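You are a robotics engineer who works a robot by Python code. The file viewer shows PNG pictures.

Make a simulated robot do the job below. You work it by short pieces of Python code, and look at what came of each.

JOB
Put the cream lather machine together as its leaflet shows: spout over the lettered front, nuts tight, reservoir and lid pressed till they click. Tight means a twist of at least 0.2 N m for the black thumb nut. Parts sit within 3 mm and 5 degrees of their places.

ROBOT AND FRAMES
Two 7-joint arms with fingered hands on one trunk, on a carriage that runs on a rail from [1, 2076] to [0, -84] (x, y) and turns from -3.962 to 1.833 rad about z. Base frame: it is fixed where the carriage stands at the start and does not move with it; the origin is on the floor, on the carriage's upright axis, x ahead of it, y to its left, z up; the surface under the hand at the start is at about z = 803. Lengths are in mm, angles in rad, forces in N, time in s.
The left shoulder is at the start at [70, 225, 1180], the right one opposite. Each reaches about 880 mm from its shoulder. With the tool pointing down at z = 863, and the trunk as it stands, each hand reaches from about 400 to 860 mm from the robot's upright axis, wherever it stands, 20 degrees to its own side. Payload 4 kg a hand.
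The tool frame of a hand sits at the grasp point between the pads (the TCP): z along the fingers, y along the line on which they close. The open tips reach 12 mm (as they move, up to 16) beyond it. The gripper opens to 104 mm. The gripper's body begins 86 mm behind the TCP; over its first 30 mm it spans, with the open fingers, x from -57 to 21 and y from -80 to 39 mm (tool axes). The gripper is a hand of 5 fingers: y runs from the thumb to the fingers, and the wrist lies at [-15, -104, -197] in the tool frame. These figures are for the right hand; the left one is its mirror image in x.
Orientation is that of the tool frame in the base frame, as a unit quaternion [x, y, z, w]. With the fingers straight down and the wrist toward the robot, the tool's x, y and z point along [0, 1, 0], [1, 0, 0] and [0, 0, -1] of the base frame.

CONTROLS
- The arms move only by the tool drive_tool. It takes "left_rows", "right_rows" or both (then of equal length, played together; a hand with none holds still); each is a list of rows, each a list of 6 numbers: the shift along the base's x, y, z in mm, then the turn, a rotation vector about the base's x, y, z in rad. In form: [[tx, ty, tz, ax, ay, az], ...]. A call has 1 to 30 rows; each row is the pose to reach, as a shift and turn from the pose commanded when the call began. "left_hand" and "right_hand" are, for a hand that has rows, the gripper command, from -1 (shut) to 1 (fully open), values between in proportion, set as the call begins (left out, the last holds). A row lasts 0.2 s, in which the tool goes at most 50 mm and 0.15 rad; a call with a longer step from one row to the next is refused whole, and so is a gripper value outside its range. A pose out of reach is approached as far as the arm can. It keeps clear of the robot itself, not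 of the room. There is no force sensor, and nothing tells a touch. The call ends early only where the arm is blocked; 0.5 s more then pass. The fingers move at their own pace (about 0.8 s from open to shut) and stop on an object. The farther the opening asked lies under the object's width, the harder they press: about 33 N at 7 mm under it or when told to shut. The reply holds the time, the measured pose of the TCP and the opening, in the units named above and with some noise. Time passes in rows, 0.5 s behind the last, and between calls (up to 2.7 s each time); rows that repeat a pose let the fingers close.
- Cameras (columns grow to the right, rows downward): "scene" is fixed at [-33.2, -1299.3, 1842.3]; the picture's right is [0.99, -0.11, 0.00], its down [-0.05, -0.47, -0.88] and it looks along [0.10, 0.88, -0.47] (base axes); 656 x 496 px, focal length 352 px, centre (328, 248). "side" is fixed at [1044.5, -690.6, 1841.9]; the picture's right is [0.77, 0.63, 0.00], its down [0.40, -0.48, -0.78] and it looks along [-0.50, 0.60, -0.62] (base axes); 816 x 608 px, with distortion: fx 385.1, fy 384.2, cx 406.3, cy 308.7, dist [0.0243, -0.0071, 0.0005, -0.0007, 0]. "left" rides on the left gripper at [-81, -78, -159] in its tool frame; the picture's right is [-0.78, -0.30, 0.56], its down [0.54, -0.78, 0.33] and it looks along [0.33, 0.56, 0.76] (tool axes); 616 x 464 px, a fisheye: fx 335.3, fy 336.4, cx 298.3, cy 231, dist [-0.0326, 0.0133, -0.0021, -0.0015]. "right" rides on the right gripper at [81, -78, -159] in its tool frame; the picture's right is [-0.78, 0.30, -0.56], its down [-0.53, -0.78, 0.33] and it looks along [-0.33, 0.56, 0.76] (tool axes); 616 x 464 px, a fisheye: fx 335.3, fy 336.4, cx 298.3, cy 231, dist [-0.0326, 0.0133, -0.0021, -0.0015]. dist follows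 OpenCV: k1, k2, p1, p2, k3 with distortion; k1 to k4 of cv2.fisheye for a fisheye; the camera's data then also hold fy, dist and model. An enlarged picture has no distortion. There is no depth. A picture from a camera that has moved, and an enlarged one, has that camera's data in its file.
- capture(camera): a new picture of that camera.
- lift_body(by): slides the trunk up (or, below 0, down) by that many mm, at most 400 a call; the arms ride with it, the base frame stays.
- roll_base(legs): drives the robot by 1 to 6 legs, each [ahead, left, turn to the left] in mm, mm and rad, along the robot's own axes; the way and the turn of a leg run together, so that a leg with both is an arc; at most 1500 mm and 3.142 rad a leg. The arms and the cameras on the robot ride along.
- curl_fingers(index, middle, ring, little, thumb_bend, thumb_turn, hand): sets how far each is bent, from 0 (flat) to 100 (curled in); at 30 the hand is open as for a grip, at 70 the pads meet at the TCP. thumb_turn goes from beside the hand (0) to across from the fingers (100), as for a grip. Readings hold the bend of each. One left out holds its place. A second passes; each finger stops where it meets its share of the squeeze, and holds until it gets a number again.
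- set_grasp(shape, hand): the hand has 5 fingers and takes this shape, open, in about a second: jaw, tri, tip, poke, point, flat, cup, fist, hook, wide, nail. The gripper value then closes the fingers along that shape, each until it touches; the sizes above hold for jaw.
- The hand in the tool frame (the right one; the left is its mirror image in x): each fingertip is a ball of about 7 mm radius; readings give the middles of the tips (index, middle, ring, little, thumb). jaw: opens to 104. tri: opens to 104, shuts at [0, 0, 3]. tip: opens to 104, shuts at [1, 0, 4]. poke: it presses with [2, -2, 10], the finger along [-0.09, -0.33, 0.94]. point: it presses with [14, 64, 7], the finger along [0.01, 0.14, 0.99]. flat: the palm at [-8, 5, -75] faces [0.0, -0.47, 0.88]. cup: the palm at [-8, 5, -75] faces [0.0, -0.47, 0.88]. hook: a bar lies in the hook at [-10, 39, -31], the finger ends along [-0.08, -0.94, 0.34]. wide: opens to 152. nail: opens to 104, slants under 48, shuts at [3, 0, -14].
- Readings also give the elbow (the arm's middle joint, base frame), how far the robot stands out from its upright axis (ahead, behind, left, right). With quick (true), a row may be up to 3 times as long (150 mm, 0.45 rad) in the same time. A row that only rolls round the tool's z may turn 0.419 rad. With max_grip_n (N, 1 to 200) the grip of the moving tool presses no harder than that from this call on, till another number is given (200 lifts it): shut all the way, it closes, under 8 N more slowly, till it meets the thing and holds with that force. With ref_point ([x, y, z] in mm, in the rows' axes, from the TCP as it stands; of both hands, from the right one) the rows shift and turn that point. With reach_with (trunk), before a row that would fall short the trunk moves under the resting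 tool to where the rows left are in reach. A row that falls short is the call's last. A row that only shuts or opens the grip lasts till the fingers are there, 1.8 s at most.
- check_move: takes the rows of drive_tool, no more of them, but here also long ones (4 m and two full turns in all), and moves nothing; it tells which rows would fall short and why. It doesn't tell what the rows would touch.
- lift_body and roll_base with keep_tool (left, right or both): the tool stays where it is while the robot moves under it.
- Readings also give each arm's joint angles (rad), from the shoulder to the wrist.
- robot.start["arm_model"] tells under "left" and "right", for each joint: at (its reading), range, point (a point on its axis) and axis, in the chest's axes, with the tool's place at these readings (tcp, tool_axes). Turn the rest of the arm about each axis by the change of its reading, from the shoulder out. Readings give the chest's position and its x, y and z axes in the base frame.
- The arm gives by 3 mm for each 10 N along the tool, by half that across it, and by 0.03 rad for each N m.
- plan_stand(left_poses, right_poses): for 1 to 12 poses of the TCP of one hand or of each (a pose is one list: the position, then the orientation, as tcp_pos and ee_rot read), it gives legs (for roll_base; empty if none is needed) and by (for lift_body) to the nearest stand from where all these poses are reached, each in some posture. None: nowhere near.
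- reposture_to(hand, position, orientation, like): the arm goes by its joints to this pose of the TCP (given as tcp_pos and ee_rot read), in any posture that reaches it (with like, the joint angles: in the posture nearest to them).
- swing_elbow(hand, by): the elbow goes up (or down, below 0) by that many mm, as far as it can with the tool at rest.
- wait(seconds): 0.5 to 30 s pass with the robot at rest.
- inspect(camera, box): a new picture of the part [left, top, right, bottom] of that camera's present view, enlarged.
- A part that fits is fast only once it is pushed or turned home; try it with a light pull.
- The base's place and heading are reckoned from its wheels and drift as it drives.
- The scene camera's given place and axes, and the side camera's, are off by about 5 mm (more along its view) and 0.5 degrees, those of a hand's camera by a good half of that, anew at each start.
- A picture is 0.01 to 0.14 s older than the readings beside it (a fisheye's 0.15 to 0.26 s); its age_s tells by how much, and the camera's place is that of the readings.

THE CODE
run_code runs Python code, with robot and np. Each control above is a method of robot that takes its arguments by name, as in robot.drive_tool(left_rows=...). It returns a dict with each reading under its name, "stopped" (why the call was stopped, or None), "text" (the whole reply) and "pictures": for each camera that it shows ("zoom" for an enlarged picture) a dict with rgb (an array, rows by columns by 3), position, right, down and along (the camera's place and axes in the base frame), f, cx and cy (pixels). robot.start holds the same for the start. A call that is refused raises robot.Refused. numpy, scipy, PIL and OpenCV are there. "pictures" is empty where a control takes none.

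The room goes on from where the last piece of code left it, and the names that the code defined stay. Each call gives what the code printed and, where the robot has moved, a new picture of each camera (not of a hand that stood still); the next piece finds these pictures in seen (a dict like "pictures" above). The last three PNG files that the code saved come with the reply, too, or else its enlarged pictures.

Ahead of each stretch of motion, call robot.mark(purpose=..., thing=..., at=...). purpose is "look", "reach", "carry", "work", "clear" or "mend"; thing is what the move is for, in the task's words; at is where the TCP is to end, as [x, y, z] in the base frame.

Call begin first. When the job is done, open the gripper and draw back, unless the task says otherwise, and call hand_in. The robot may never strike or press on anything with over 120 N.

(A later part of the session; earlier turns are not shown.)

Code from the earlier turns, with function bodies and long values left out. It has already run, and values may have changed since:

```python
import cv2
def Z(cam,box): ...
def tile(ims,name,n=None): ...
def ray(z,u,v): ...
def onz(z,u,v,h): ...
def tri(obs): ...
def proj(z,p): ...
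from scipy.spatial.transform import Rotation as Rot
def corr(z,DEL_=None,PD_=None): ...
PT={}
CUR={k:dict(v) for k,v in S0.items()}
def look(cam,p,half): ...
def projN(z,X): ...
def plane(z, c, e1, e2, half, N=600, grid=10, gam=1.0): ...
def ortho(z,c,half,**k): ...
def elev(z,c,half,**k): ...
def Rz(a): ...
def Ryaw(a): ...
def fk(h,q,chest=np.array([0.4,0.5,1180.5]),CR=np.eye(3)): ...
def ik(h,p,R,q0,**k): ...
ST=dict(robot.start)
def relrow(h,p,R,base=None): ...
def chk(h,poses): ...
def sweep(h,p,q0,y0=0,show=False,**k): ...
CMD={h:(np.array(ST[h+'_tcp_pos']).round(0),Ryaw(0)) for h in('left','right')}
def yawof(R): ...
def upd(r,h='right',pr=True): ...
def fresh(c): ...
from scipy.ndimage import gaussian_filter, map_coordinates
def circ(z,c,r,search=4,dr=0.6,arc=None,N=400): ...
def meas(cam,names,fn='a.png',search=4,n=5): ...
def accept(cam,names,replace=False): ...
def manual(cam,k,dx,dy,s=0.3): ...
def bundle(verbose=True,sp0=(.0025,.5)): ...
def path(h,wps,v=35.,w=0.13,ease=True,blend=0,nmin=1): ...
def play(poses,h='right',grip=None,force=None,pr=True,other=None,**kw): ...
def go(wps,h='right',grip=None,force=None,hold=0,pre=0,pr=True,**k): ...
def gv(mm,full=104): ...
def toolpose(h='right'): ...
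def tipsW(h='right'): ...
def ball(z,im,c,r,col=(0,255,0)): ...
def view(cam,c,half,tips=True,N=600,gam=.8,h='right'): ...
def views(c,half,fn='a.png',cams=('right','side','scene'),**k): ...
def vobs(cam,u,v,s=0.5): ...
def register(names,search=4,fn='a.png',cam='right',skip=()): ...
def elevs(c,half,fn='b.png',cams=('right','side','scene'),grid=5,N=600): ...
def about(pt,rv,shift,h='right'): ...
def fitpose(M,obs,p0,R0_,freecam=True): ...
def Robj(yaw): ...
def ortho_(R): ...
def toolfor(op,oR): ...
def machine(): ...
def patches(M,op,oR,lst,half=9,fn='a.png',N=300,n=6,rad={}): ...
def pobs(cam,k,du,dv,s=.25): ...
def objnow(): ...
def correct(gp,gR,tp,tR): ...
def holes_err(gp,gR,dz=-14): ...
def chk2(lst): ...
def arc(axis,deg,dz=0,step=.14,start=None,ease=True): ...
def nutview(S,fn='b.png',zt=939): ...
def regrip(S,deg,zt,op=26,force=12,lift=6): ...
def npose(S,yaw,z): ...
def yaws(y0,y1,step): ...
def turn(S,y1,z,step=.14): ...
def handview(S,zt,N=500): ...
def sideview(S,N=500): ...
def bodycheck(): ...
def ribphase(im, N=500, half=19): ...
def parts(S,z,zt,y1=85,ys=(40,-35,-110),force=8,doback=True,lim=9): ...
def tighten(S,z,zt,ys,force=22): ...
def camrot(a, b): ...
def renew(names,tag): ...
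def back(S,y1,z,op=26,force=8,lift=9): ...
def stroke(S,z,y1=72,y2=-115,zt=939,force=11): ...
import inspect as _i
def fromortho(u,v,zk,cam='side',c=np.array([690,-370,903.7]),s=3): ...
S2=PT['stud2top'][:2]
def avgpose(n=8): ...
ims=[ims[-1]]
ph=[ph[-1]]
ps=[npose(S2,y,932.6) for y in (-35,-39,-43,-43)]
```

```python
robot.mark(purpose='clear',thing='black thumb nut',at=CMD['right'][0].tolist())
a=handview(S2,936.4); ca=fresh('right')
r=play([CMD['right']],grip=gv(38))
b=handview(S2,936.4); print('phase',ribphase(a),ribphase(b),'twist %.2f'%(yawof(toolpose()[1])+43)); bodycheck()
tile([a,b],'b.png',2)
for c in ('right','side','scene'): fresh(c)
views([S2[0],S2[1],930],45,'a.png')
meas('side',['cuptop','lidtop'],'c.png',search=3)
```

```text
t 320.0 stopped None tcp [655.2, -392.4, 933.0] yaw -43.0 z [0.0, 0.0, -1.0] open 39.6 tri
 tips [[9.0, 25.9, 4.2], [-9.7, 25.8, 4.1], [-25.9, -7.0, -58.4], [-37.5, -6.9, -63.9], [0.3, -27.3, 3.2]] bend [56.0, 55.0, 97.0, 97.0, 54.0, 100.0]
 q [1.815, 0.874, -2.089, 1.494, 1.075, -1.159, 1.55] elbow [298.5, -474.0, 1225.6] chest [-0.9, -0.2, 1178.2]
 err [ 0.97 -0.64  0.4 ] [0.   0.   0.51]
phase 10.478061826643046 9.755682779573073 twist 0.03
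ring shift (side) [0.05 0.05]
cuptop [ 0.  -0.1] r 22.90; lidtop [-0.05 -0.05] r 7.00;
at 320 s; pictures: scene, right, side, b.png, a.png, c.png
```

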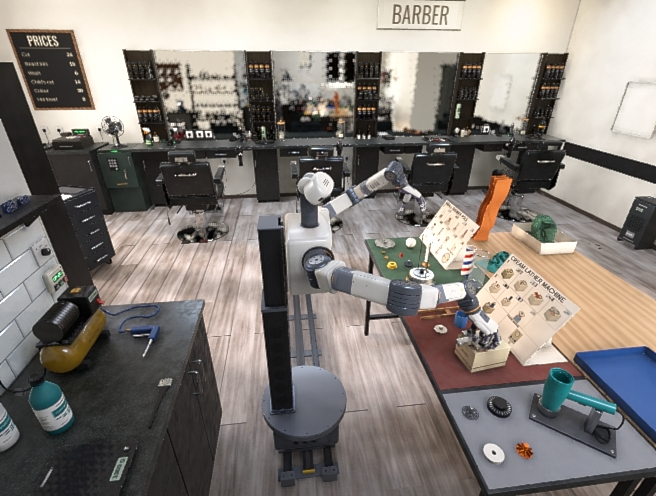

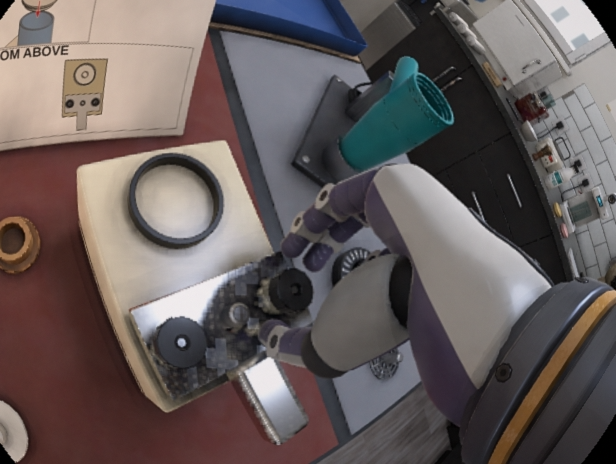

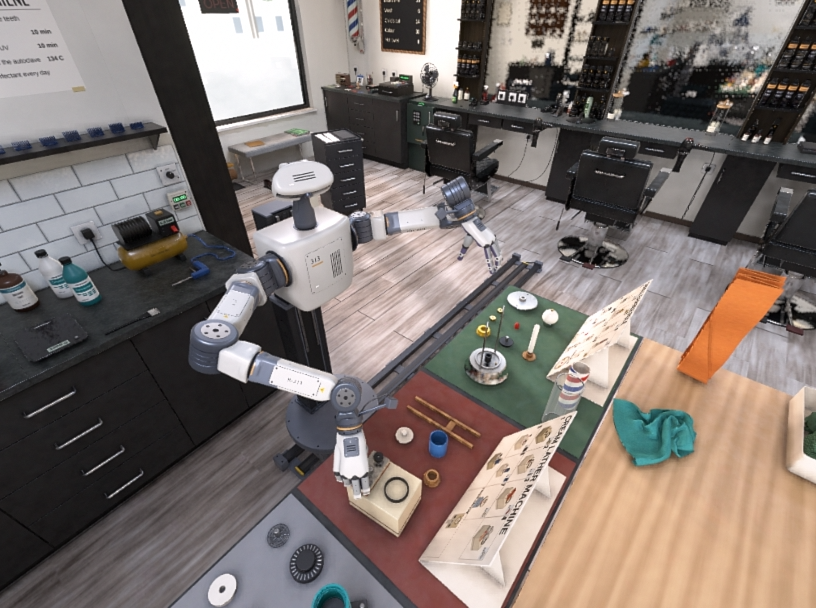

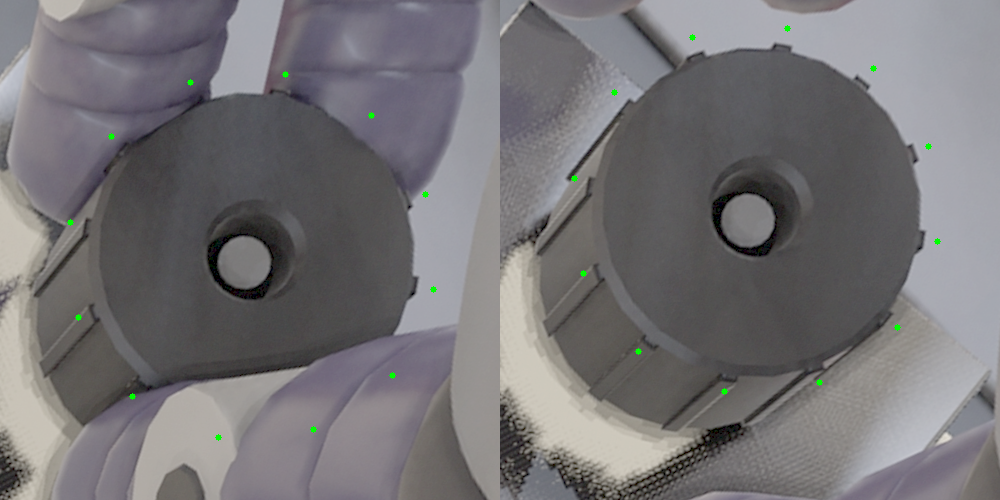

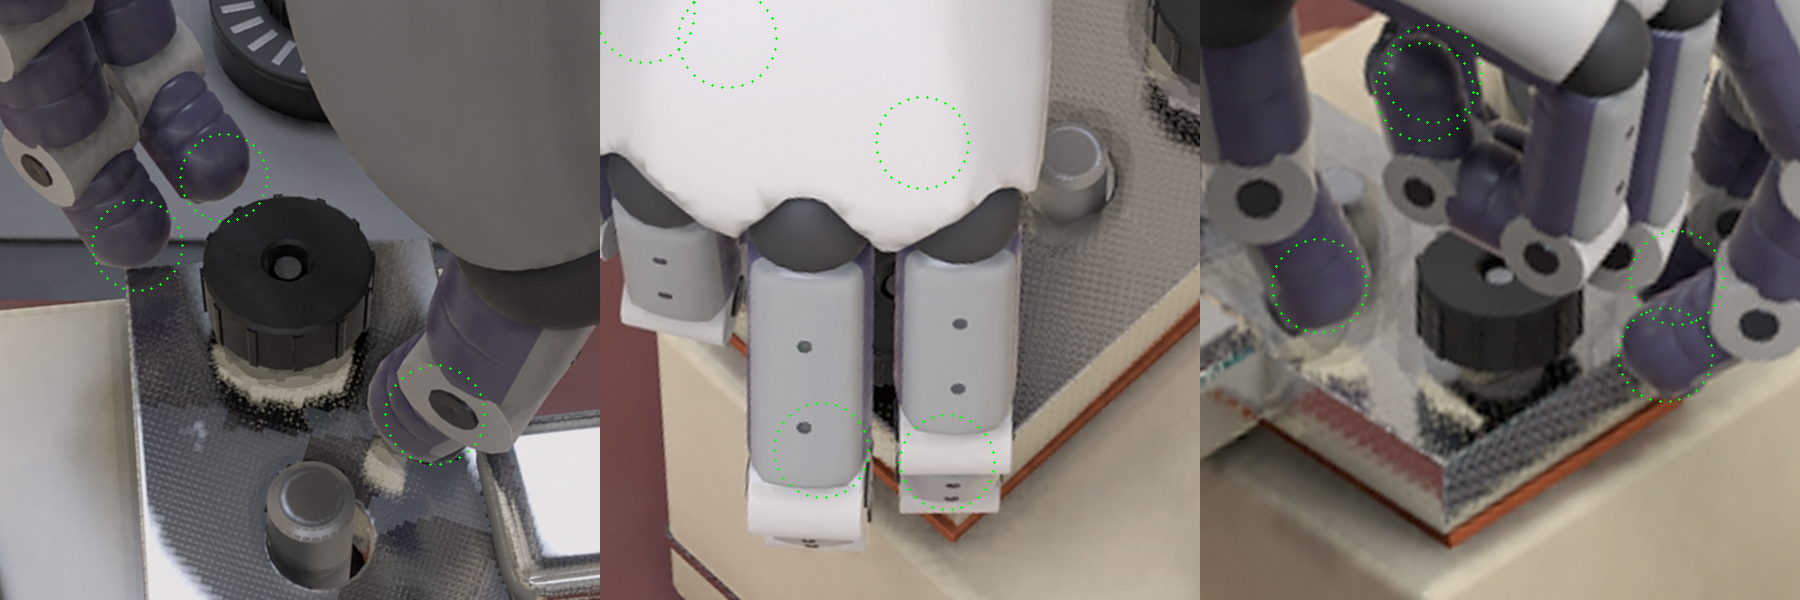

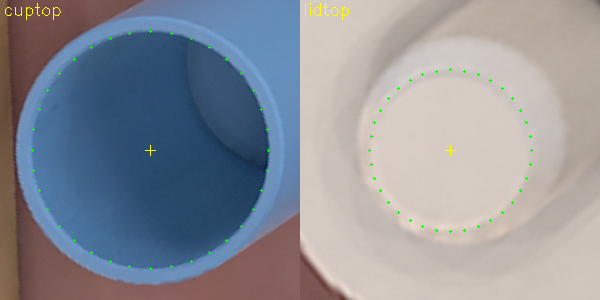

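```python
print(camrot(ca,CUR['right']))
```

```text
(array([ 0., -0., -0.]), 112, np.float64(0.0011324040561141405))
at 320 s; pictures: none, as the robot has not moved
```

```python
rv,n,e=camrot(ca,CUR['right']); print(rv*1000,n,e)
print(chk2([([709.85,-141.9,848],38),([727.5,-347.4,975],38),([727.5,-347.4,940],38),([606.2,-171.1,822],38)]))
```

```text
[ 0.19 -0.34 -4.7 ] 112 0.0011324040561141405
every row is in reach
None
at 320 s; pictures: scene, side
```

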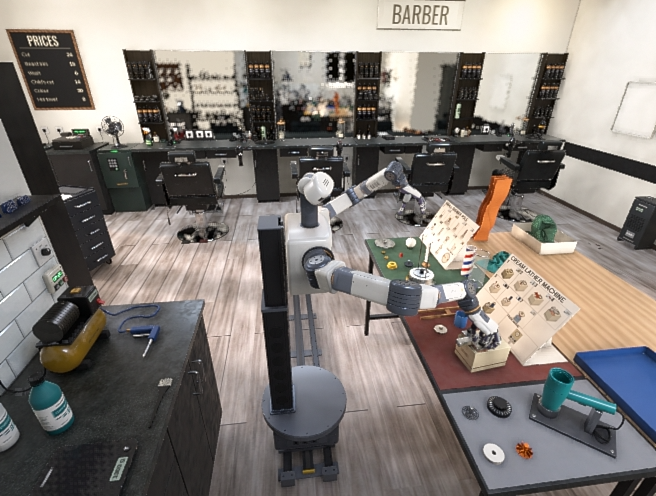

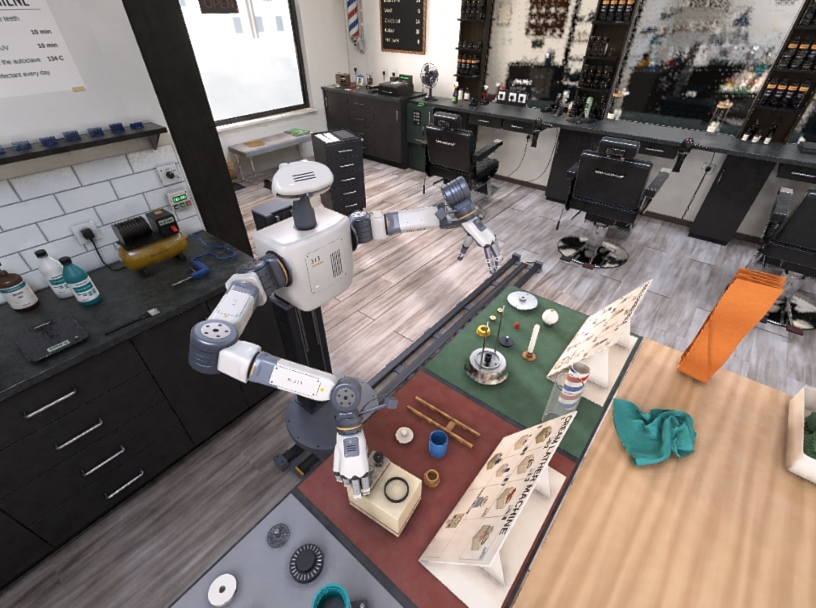

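```python
CUP=np.array([709.85,-141.95]); YC=38
def cpose(c,yaw,z,off=(-.3,.7,0)):
    R=Ryaw(yaw); p=np.array([c[0],c[1],0.])-R@np.array(off,float); p[2]=z; return (p,R)
pc=cpose(CUP,YC,847)[0]
robot.mark(purpose='clear',thing='black thumb nut',at=[654.2,-391.8,962])
pn=CMD['right'][0].copy()
play([(pn+[0,0,d],CMD['right'][1]) for d in (6,17,32)],pr=False)
robot.mark(purpose='reach',thing='reservoir',at=pc.tolist())
go([([668,-340,980],-28),([pc[0]-4,pc[1]-25,945],30),([pc[0],pc[1],895],YC),(pc,YC)],grip=gv(74),v=38,blend=.7,hold=1)
for c in ('right','side','scene'): fresh(c)
views([CUP[0],CUP[1],845],60,'a.png')
```

```text
t 324.5 stopped None tcp [711.6, -142.3, 847.6] yaw 37.9 z [0.002, 0.004, -1.0] open 72.0 tri
 tips [[9.4, 43.9, 3.6], [-9.5, 43.8, 4.5], [-25.0, -7.4, -56.7], [-35.0, -7.6, -62.5], [-0.7, -44.5, 3.1]] bend [42.0, 41.0, 95.0, 96.0, 43.0, 99.0]
 q [1.463, 0.508, -1.829, 1.098, 1.703, -0.606, -0.115] elbow [371.7, -372.4, 1145.4] chest [0.1, 0.1, 1181.5]
 err [ 2.49 -0.16  0.6 ] [ 3.6  -1.75 -1.83]
at 325 s; pictures: scene, right, side, a.png
```

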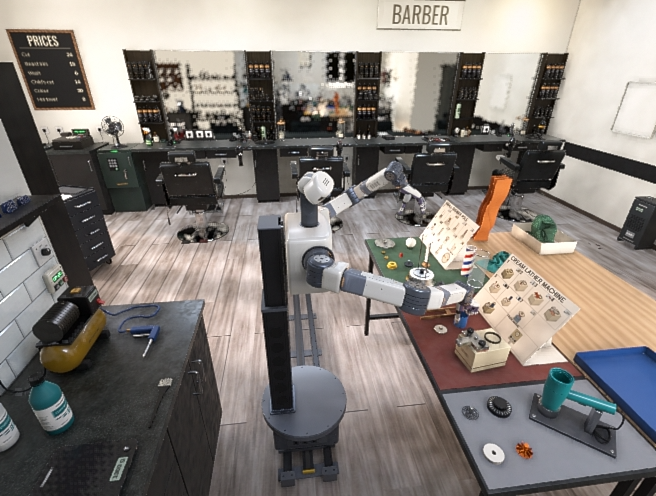

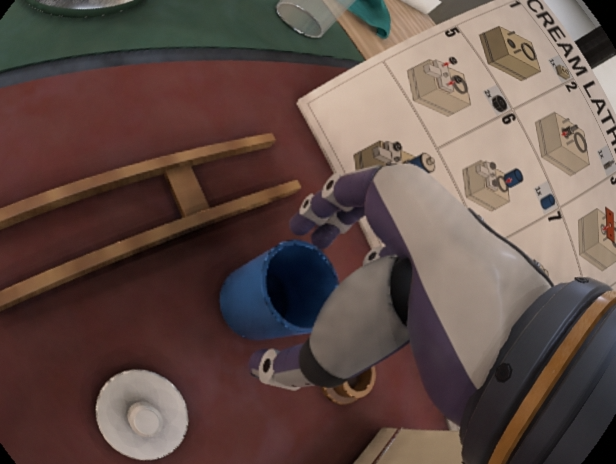

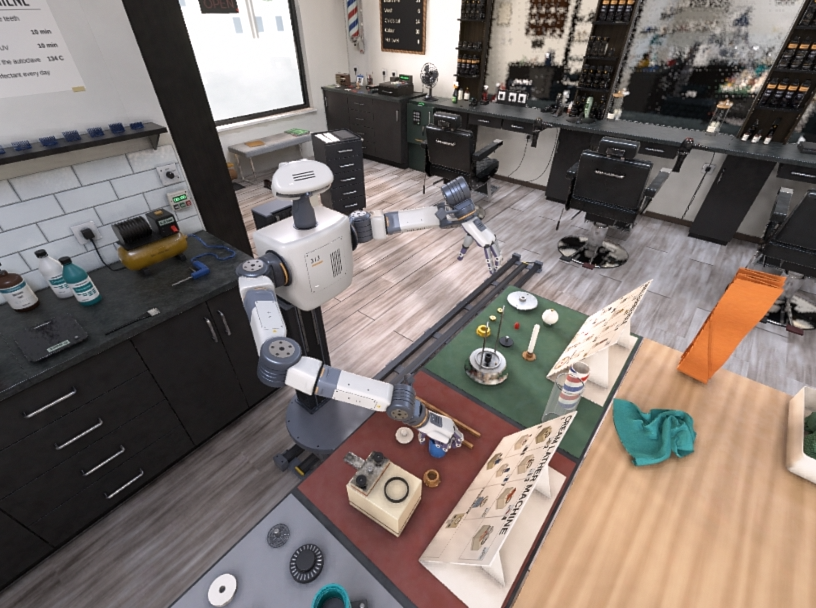

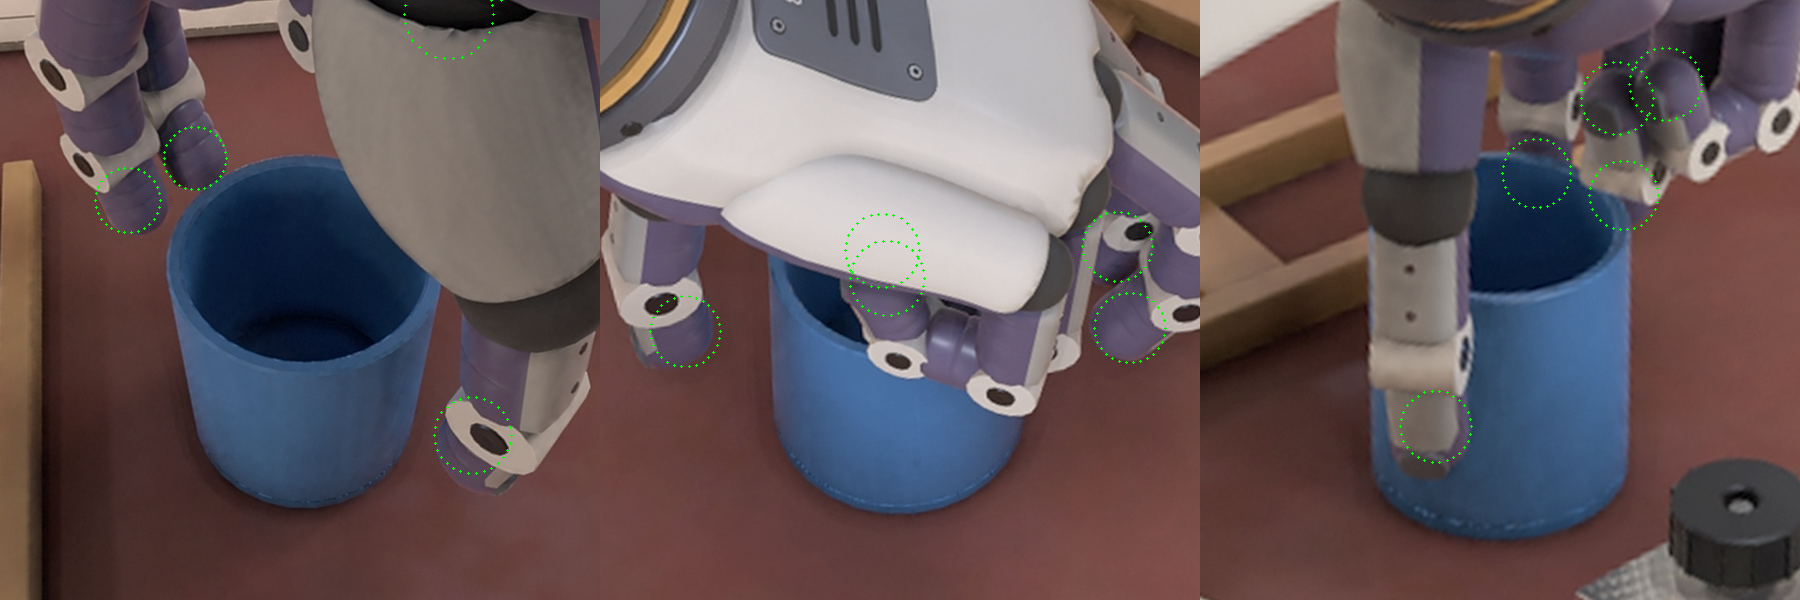

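```python
meas('side',['stud1top','stud2top','ring'],'a.png',search=3)
meas('scene',['stud1top','stud2top','ring'],'b.png',search=3)
mc,my=machine(); 
views([mc[0]+15,mc[1],915],70,'c.png',cams=('side','scene'),tips=False,N=800)
```

```text
stud1top [ 0.  -0.1] r 2.00; stud2top [ 0.   -0.05] r 2.00; ring [0. 0.] r 26.60; 
stud1top [0.1  0.05] r 2.10; stud2top [0.05 0.  ] r 2.10; ring [-0.1 -0.2] r 26.60;
at 325 s; pictures: a.png, b.png, c.png
```

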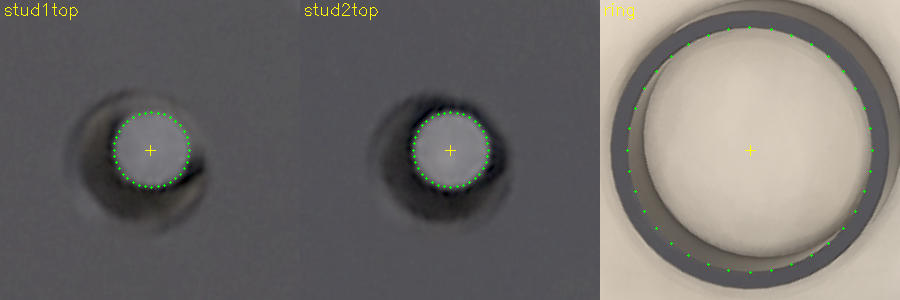

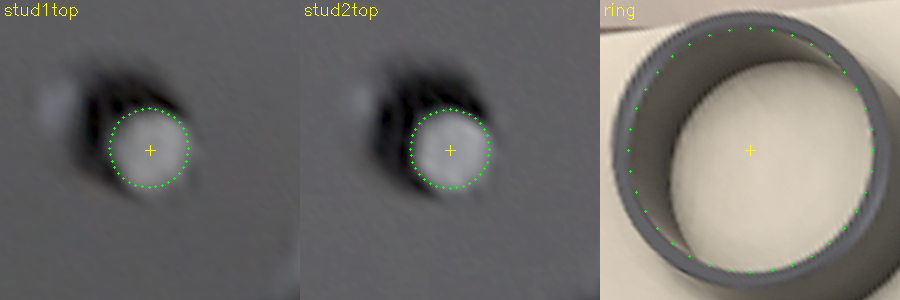

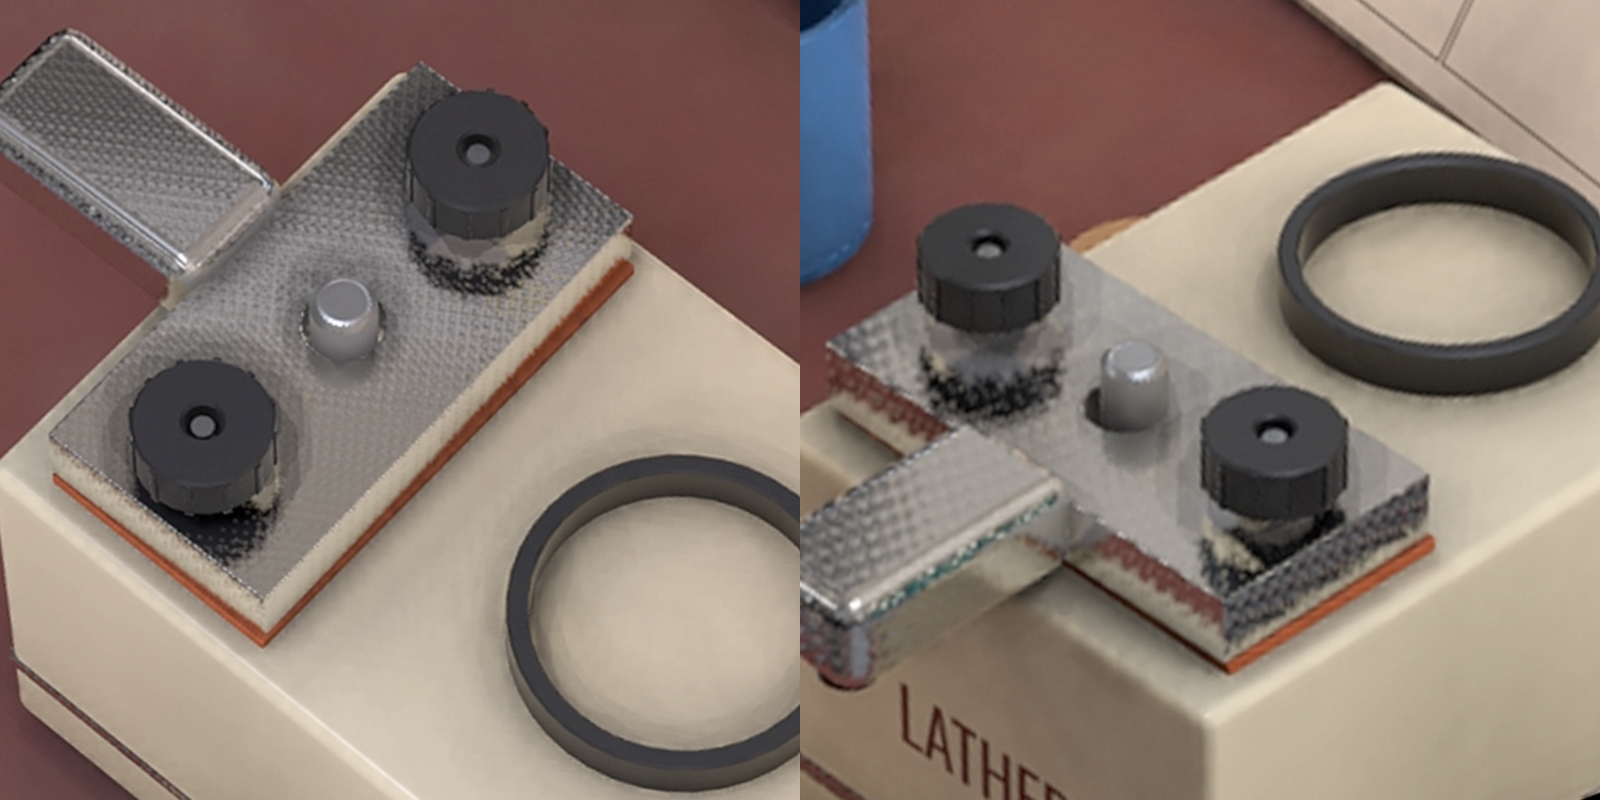

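```python
RING=PT['ring'][:2].copy()
robot.mark(purpose='reach',thing='reservoir',at=(pc+[-1,0,0]).tolist())
r=play([(pc+[-1,0,0],Ryaw(YC))],grip=-1,force=25)
zg=ST['right_tcp_pos'][2]
for c in ('right','side','scene'): fresh(c)
views([CUP[0],CUP[1],835],55,'a.png')
```

```text
t 325.2 stopped None tcp [710.4, -142.3, 847.1] yaw 37.9 z [0.003, 0.001, -1.0] open 57.8 tri
 tips [[8.7, 34.7, 3.7], [-9.1, 36.8, 4.3], [-25.0, -7.4, -56.7], [-35.0, -7.6, -62.5], [0.3, -35.9, 3.2]] bend [48.0, 47.0, 95.0, 96.0, 48.0, 99.0]
 q [1.466, 0.51, -1.831, 1.105, 1.698, -0.604, -0.106] elbow [373.9, -373.4, 1143.6] chest [0.0, 0.3, 1181.5]
 err [ 2.29 -0.16  0.1 ] [ 0.92 -2.68 -1.83]
at 325 s; pictures: scene, right, side, a.png
```

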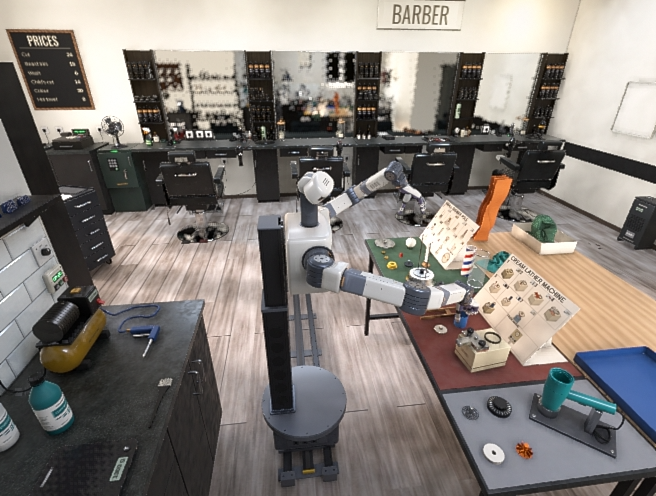

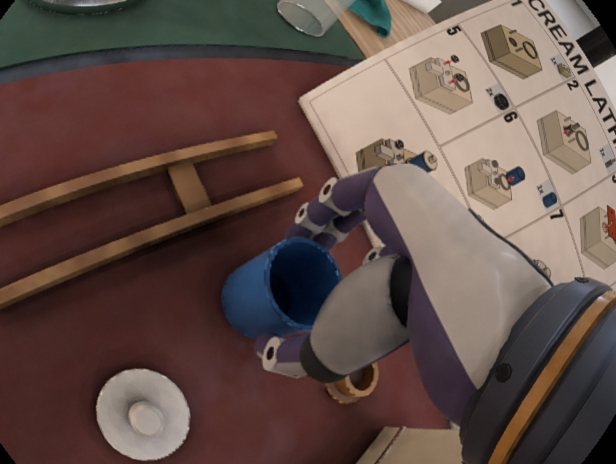

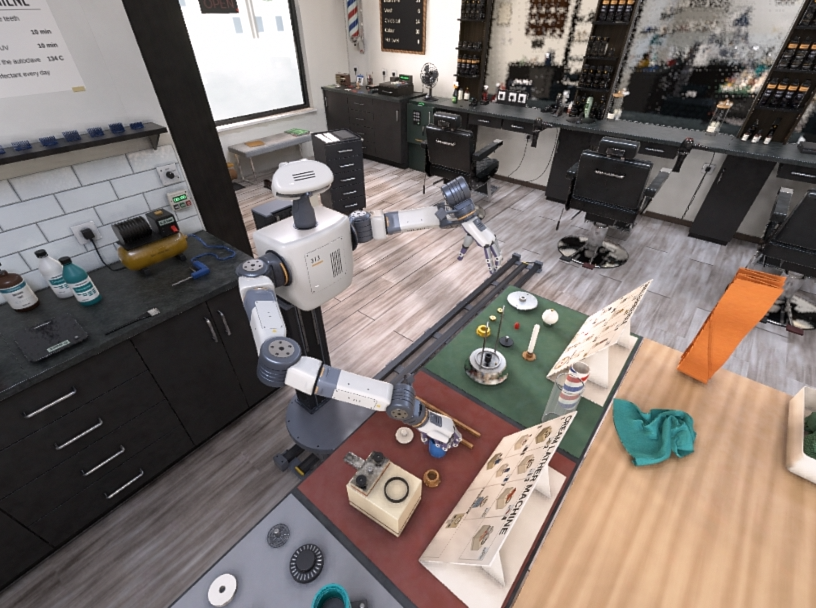

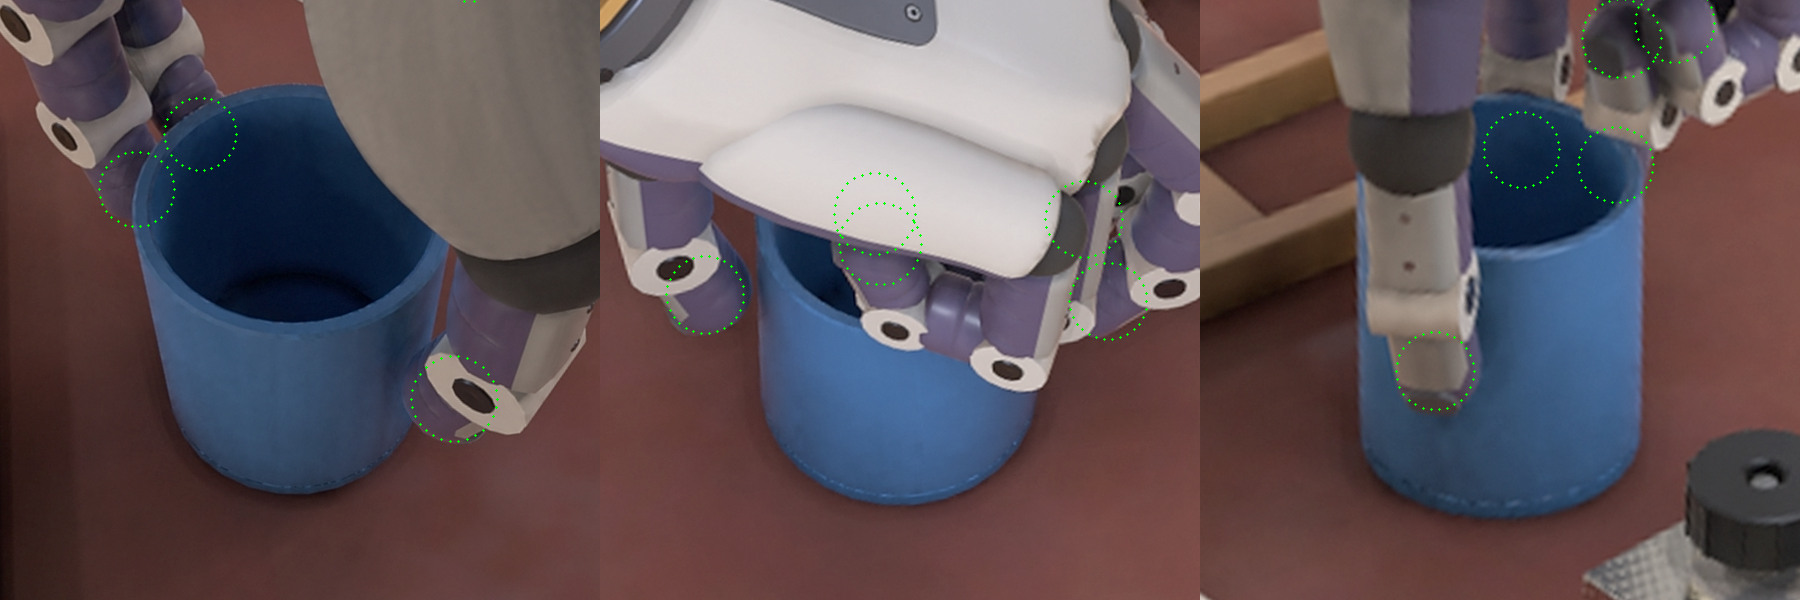

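```python
r=play([CMD['right']],grip=-1,force=25)
zg=ST['right_tcp_pos'][2]
for c in ('right','side','scene'): fresh(c)
views([CUP[0],CUP[1],835],55,'a.png')
```

```text
t 326.1 stopped None tcp [710.5, -142.5, 847.1] yaw 37.9 z [0.003, 0.001, -1.0] open 43.7 tri
 tips [[9.0, 28.8, 4.0], [-9.1, 28.7, 3.8], [-25.0, -6.1, -58.2], [-35.8, -8.4, -64.7], [0.3, -30.3, 3.1]] bend [53.0, 54.0, 97.0, 98.0, 52.0, 100.0]
 q [1.466, 0.51, -1.831, 1.105, 1.698, -0.604, -0.106] elbow [373.9, -373.4, 1143.6] chest [0.0, 0.3, 1181.5]
 err [ 2.39 -0.36  0.1 ] [ 0.92 -2.68 -1.83]
at 326 s; pictures: scene, right, side, a.png
```

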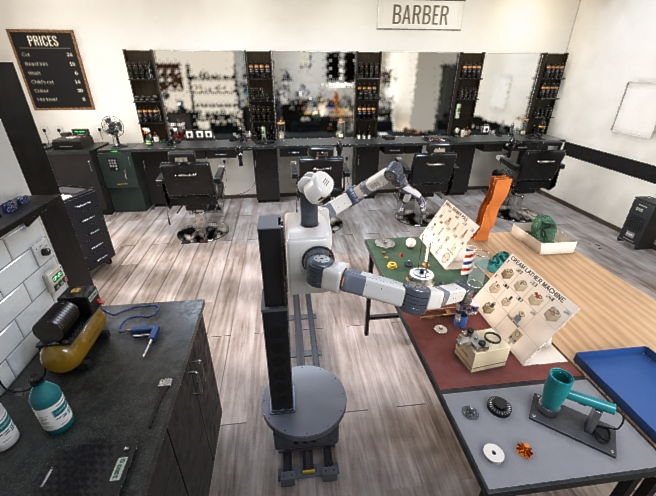

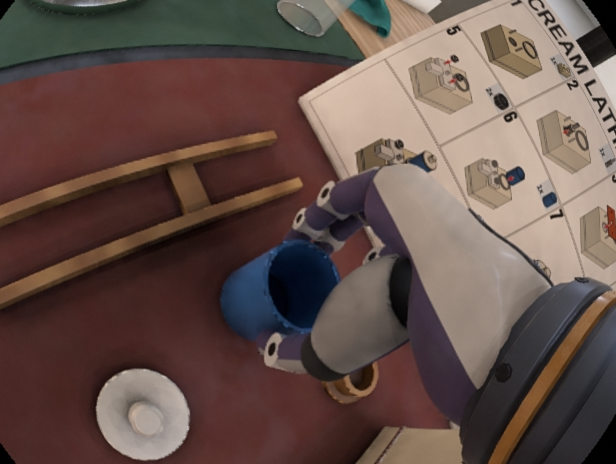

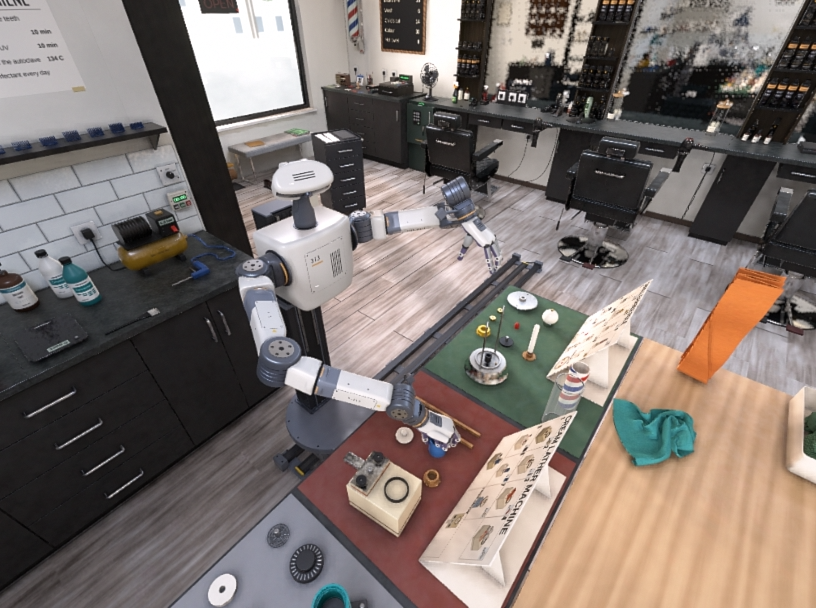

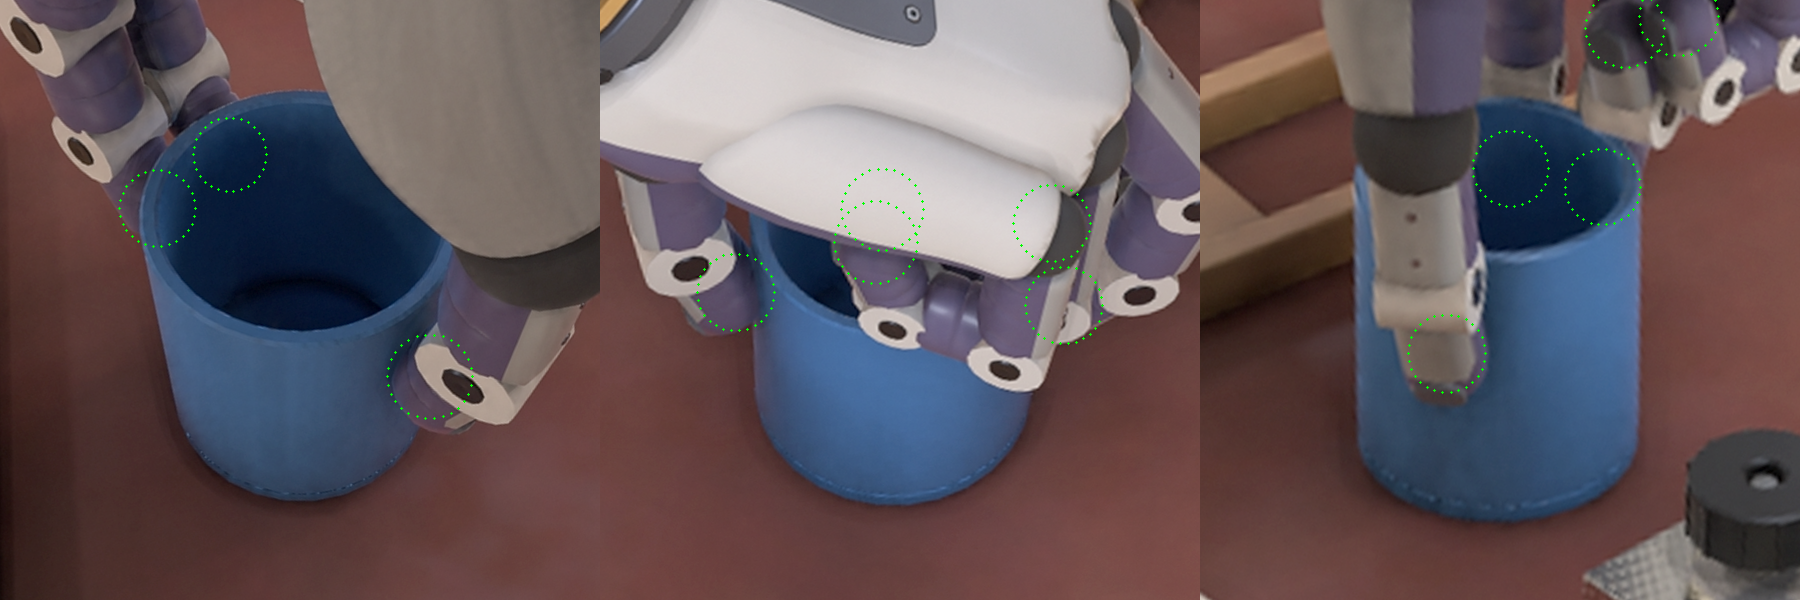

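```python
from scipy.optimize import least_squares
def cylpts(c,ax,o,r,h0,h1,arcs=True):
    """silhouette points + outward normals of a cylinder with bottom centre c, axis ax seen from o"""
    ax=ax/np.linalg.norm(ax); d=o-c; d=d-ax*(d@ax); D=np.linalg.norm(d); d/=D; s=np.cross(ax,d); a=np.arccos(r/D)
    P=[];N=[];K=[]
    for sg in(1,-1):
        n=np.cos(a)*d+sg*np.sin(a)*s
        for h in np.linspace(h0,h1,14): P.append(c+r*n+ax*h);N.append(n);K.append(0)
    if arcs:
        for t in np.radians(np.linspace(-70,70,21)):
            n=np.cos(t)*d+np.sin(t)*s; P.append(c+(r-.25)*n+.25*ax);N.append(n-ax*.8);K.append(1)
    return np.array(P),np.array(N),np.array(K)
def blue(im): f=im.astype(float); return (f[...,2]-f[...,0])/(f.sum(-1)+60)
def fitcyl(c0,r=26,h0=2,h1=40,cams=('side','scene'),arcs=True,fn='a.png',feat=blue,half=52,rng=(4,1.5,1.),zfix=False,hc=25):
    x=np.array([*c0,0,0.]); Zs={cm:look(cm,np.array(c0)+[0,0,hc],half) for cm in cams}
    F={cm:gaussian_filter(feat(Zs[cm]['rgb']),1) for cm in cams}
    for rg in rng:
        obs=[]
        for cm in cams:
            zc=corr(Zs[cm]); P,N,K=cylpts(x[:3],np.array([x[3]/1000,x[4]/1000,1]),zc['position'],r,h0,h1,arcs)
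            U=projN(zc,P); V=projN(zc,P+N*.5)-U; V/=np.linalg.norm(V,axis=1)[:,None]
            sc=zc['f']/np.linalg.norm(zc['position']-x[:3]); t=np.linspace(-rg,rg,81)*sc
            g=np.array([-np.gradient(map_coordinates(F[cm],[u[1]+t*v[1],u[0]+t*v[0]],order=1),t/sc) for u,v in zip(U,V)])
            i=g.argmax(1); w=g.max(1); ok=(w>.35*np.percentile(w,75))&(i>0)&(i<80)
            obs.append((zc,U+V*t[i][:,None],V,ok,sc))
        def res(x):
            out=[]
            for zc,E,V,ok,sc in obs:
                P,N,K=cylpts(x[:3],np.array([x[3]/1000,x[4]/1000,1]),zc['position'],r,h0,h1,arcs)
                out.append((((projN(zc,P)-E)*V).sum(1)/sc)[ok])
            out.append([(x[2]-c0[2])*(10 if zfix else .01)])
            return np.concatenate(out)
        s=least_squares(res,x,loss='cauchy',f_scale=.25); x=s.x
    ims=[]
    for cm,(zc,E,V,ok,sc) in zip(cams,obs):
        im=Zs[cm]['rgb'].copy(); P,N,K=cylpts(x[:3],np.array([x[3]/1000,x[4]/1000,1]),zc['position'],r,h0,h1,arcs)
        for u,e,o in zip(projN(zc,P),E,ok):
            cv2.circle(im,tuple(np.round(u).astype(int).tolist()),1,(0,255,0),-1)
            if o: cv2.circle(im,tuple(np.round(e).astype(int).tolist()),3,(255,255,0),1)
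        ims.append(cv2.resize(im,(700,700)))
    tile(ims,fn); print('bottom',x[:3],'lean mrad',x[3:],'med res %.2f'%np.median(abs(s.fun)),[int(o[3].sum()) for o in obs])
    return x
x0=fitcyl([709,-142.8,803.3],fn='b.png')
off=x0[:3]-toolpose()[0]; print('bottom - tcp',off)
pr=np.array([RING[0]-off[0]-1.2,RING[1]-off[1],918.5-off[2]])
robot.mark(purpose='carry',thing='reservoir',at=pr.tolist())
p=CMD['right'][0]
go([(p+[0,0,40],YC),([p[0]+3,p[1]-35,965],YC),([pr[0]-3,pr[1]+70,985],YC),([pr[0],pr[1],982],YC),(pr,YC)],v=34,blend=.8,hold=1)
for c in ('right','side','scene'): fresh(c)
x1=fitcyl(toolpose()[0]+off); print('to ring',x1[:2]-RING,'bottom - tcp',x1[:3]-toolpose()[0])
```

```text
bottom [ 708.82 -142.36  804.14] lean mrad [  1.32 -13.48] med res 0.12 [29, 49]
bottom - tcp [ -1.68   0.14 -42.96]
t 328.8 stopped None tcp [728.2, -348.0, 961.2] yaw 37.9 z [0.0, -0.004, -1.0] open 39.1 tri
 tips [[9.0, 28.8, 4.0], [-9.1, 28.7, 3.8], [-25.7, -3.8, -65.8], [-37.0, -6.4, -69.8], [0.3, -30.3, 3.1]] bend [53.0, 54.0, 100.0, 100.0, 55.0, 100.0]
 q [1.55, 0.737, -1.618, 0.846, 1.986, -0.979, -0.684] elbow [335.3, -440.7, 1173.6] chest [0.1, 0.3, 1181.8]
 err [ 0.17 -0.46 -0.26] [-4.47 -0.04 -0.95]
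bottom [ 728.35 -348.11  916.4 ] lean mrad [-12.73  29.09] med res 0.13 [25, 45]
to ring [ 0.8  -0.71] bottom - tcp [  0.15  -0.11 -44.8 ]
at 329 s; pictures: scene, right, side, b.png, a.png
```

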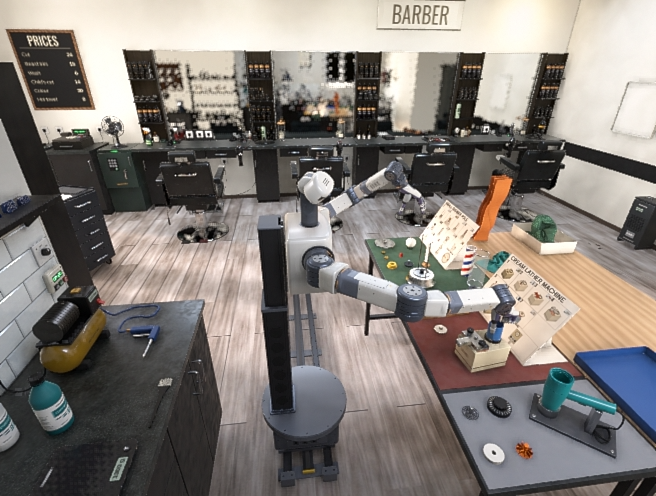

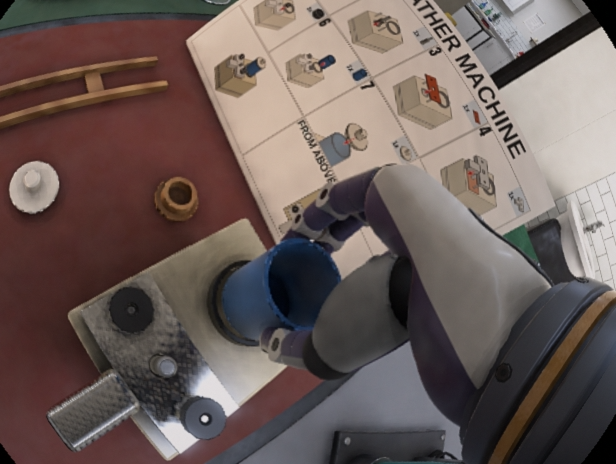

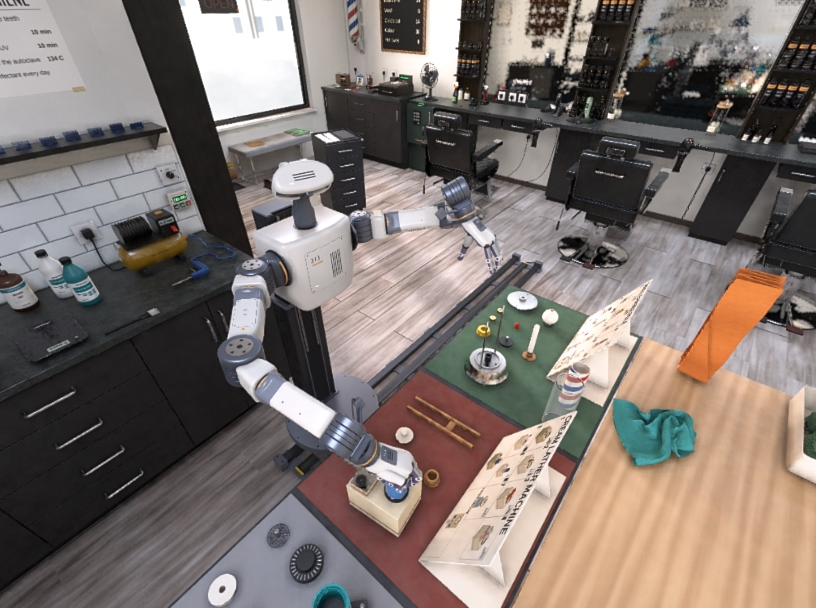

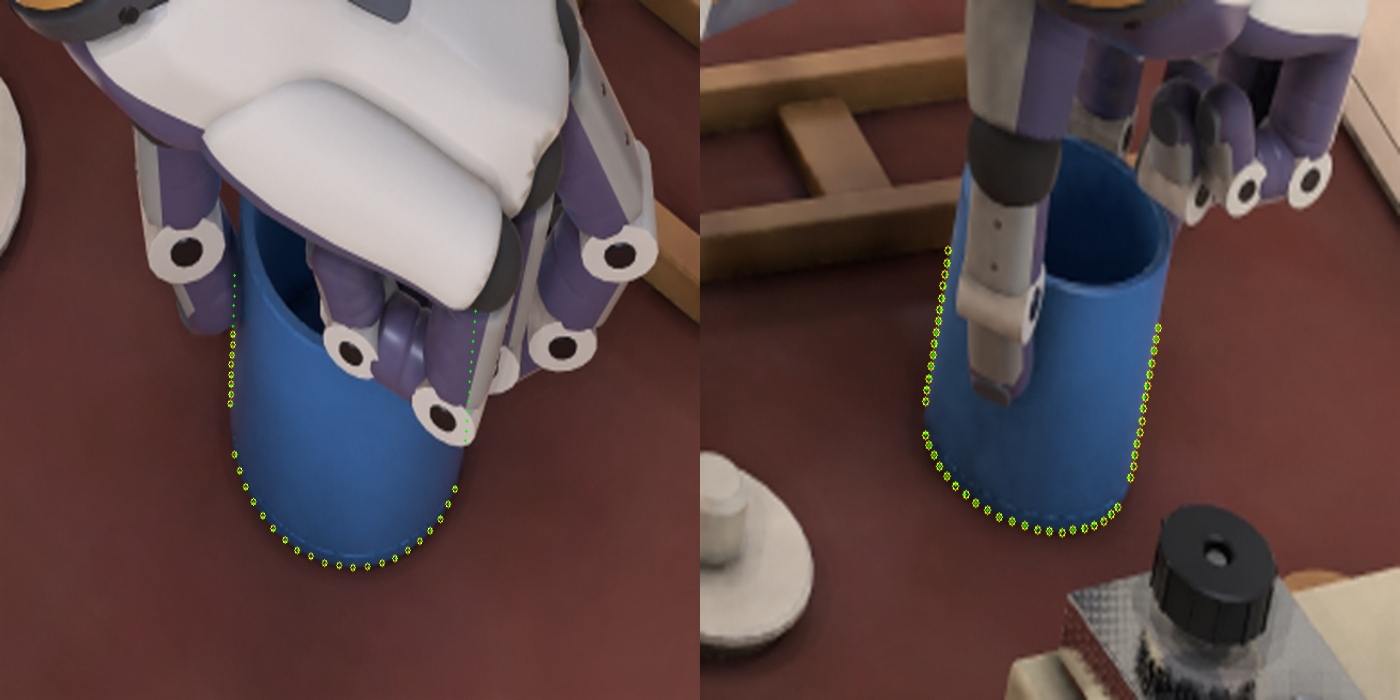

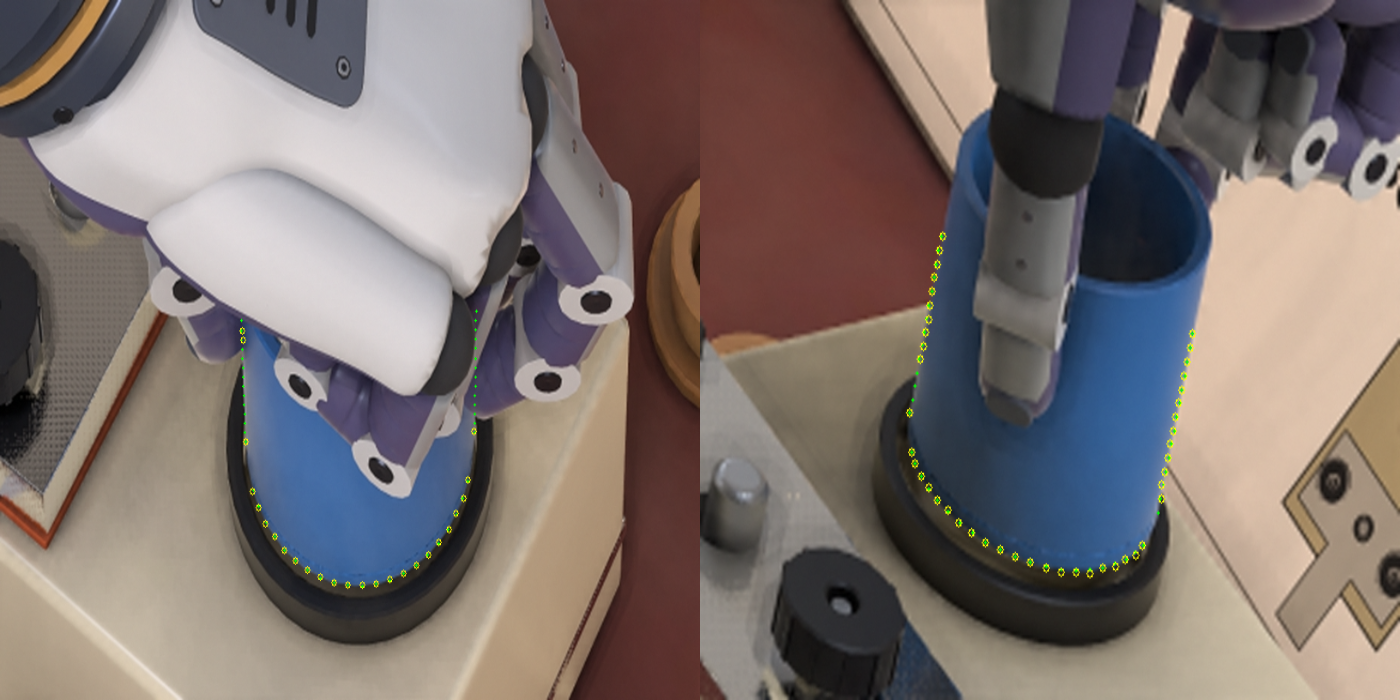

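```python
def blue2(im): f=im.astype(float); return (f[...,2]-f[...,0])/100
x1b=fitcyl(x1[:3],feat=blue2,h1=56,fn='a.png')
x1c=fitcyl(x1[:3],h1=56,fn='c.png')
elevs([RING[0],RING[1],930],45,'b.png',cams=('side','scene'),N=900)
z=look('scene',[727.5,-346.5,976.4],36)
for zz in (976.4,):
    p,rr,im=circ(z,[727.5,-346.5,zz],23,3,arc=(-100,100)); print(p,rr)
tile([im],'c.png')
```

```text
bottom [ 728.31 -347.88  916.4 ] lean mrad [-10.63  19.54] med res 0.09 [23, 47]
bottom [ 728.36 -348.01  916.38] lean mrad [-13.5   25.35] med res 0.12 [24, 46]
side right dir [0.74 0.68] px/mm 10.0
scene right dir [ 0.78 -0.62] px/mm 10.0
[ 729.45 -348.7   976.4 ] 23.1
at 329 s; pictures: a.png, b.png, c.png
```

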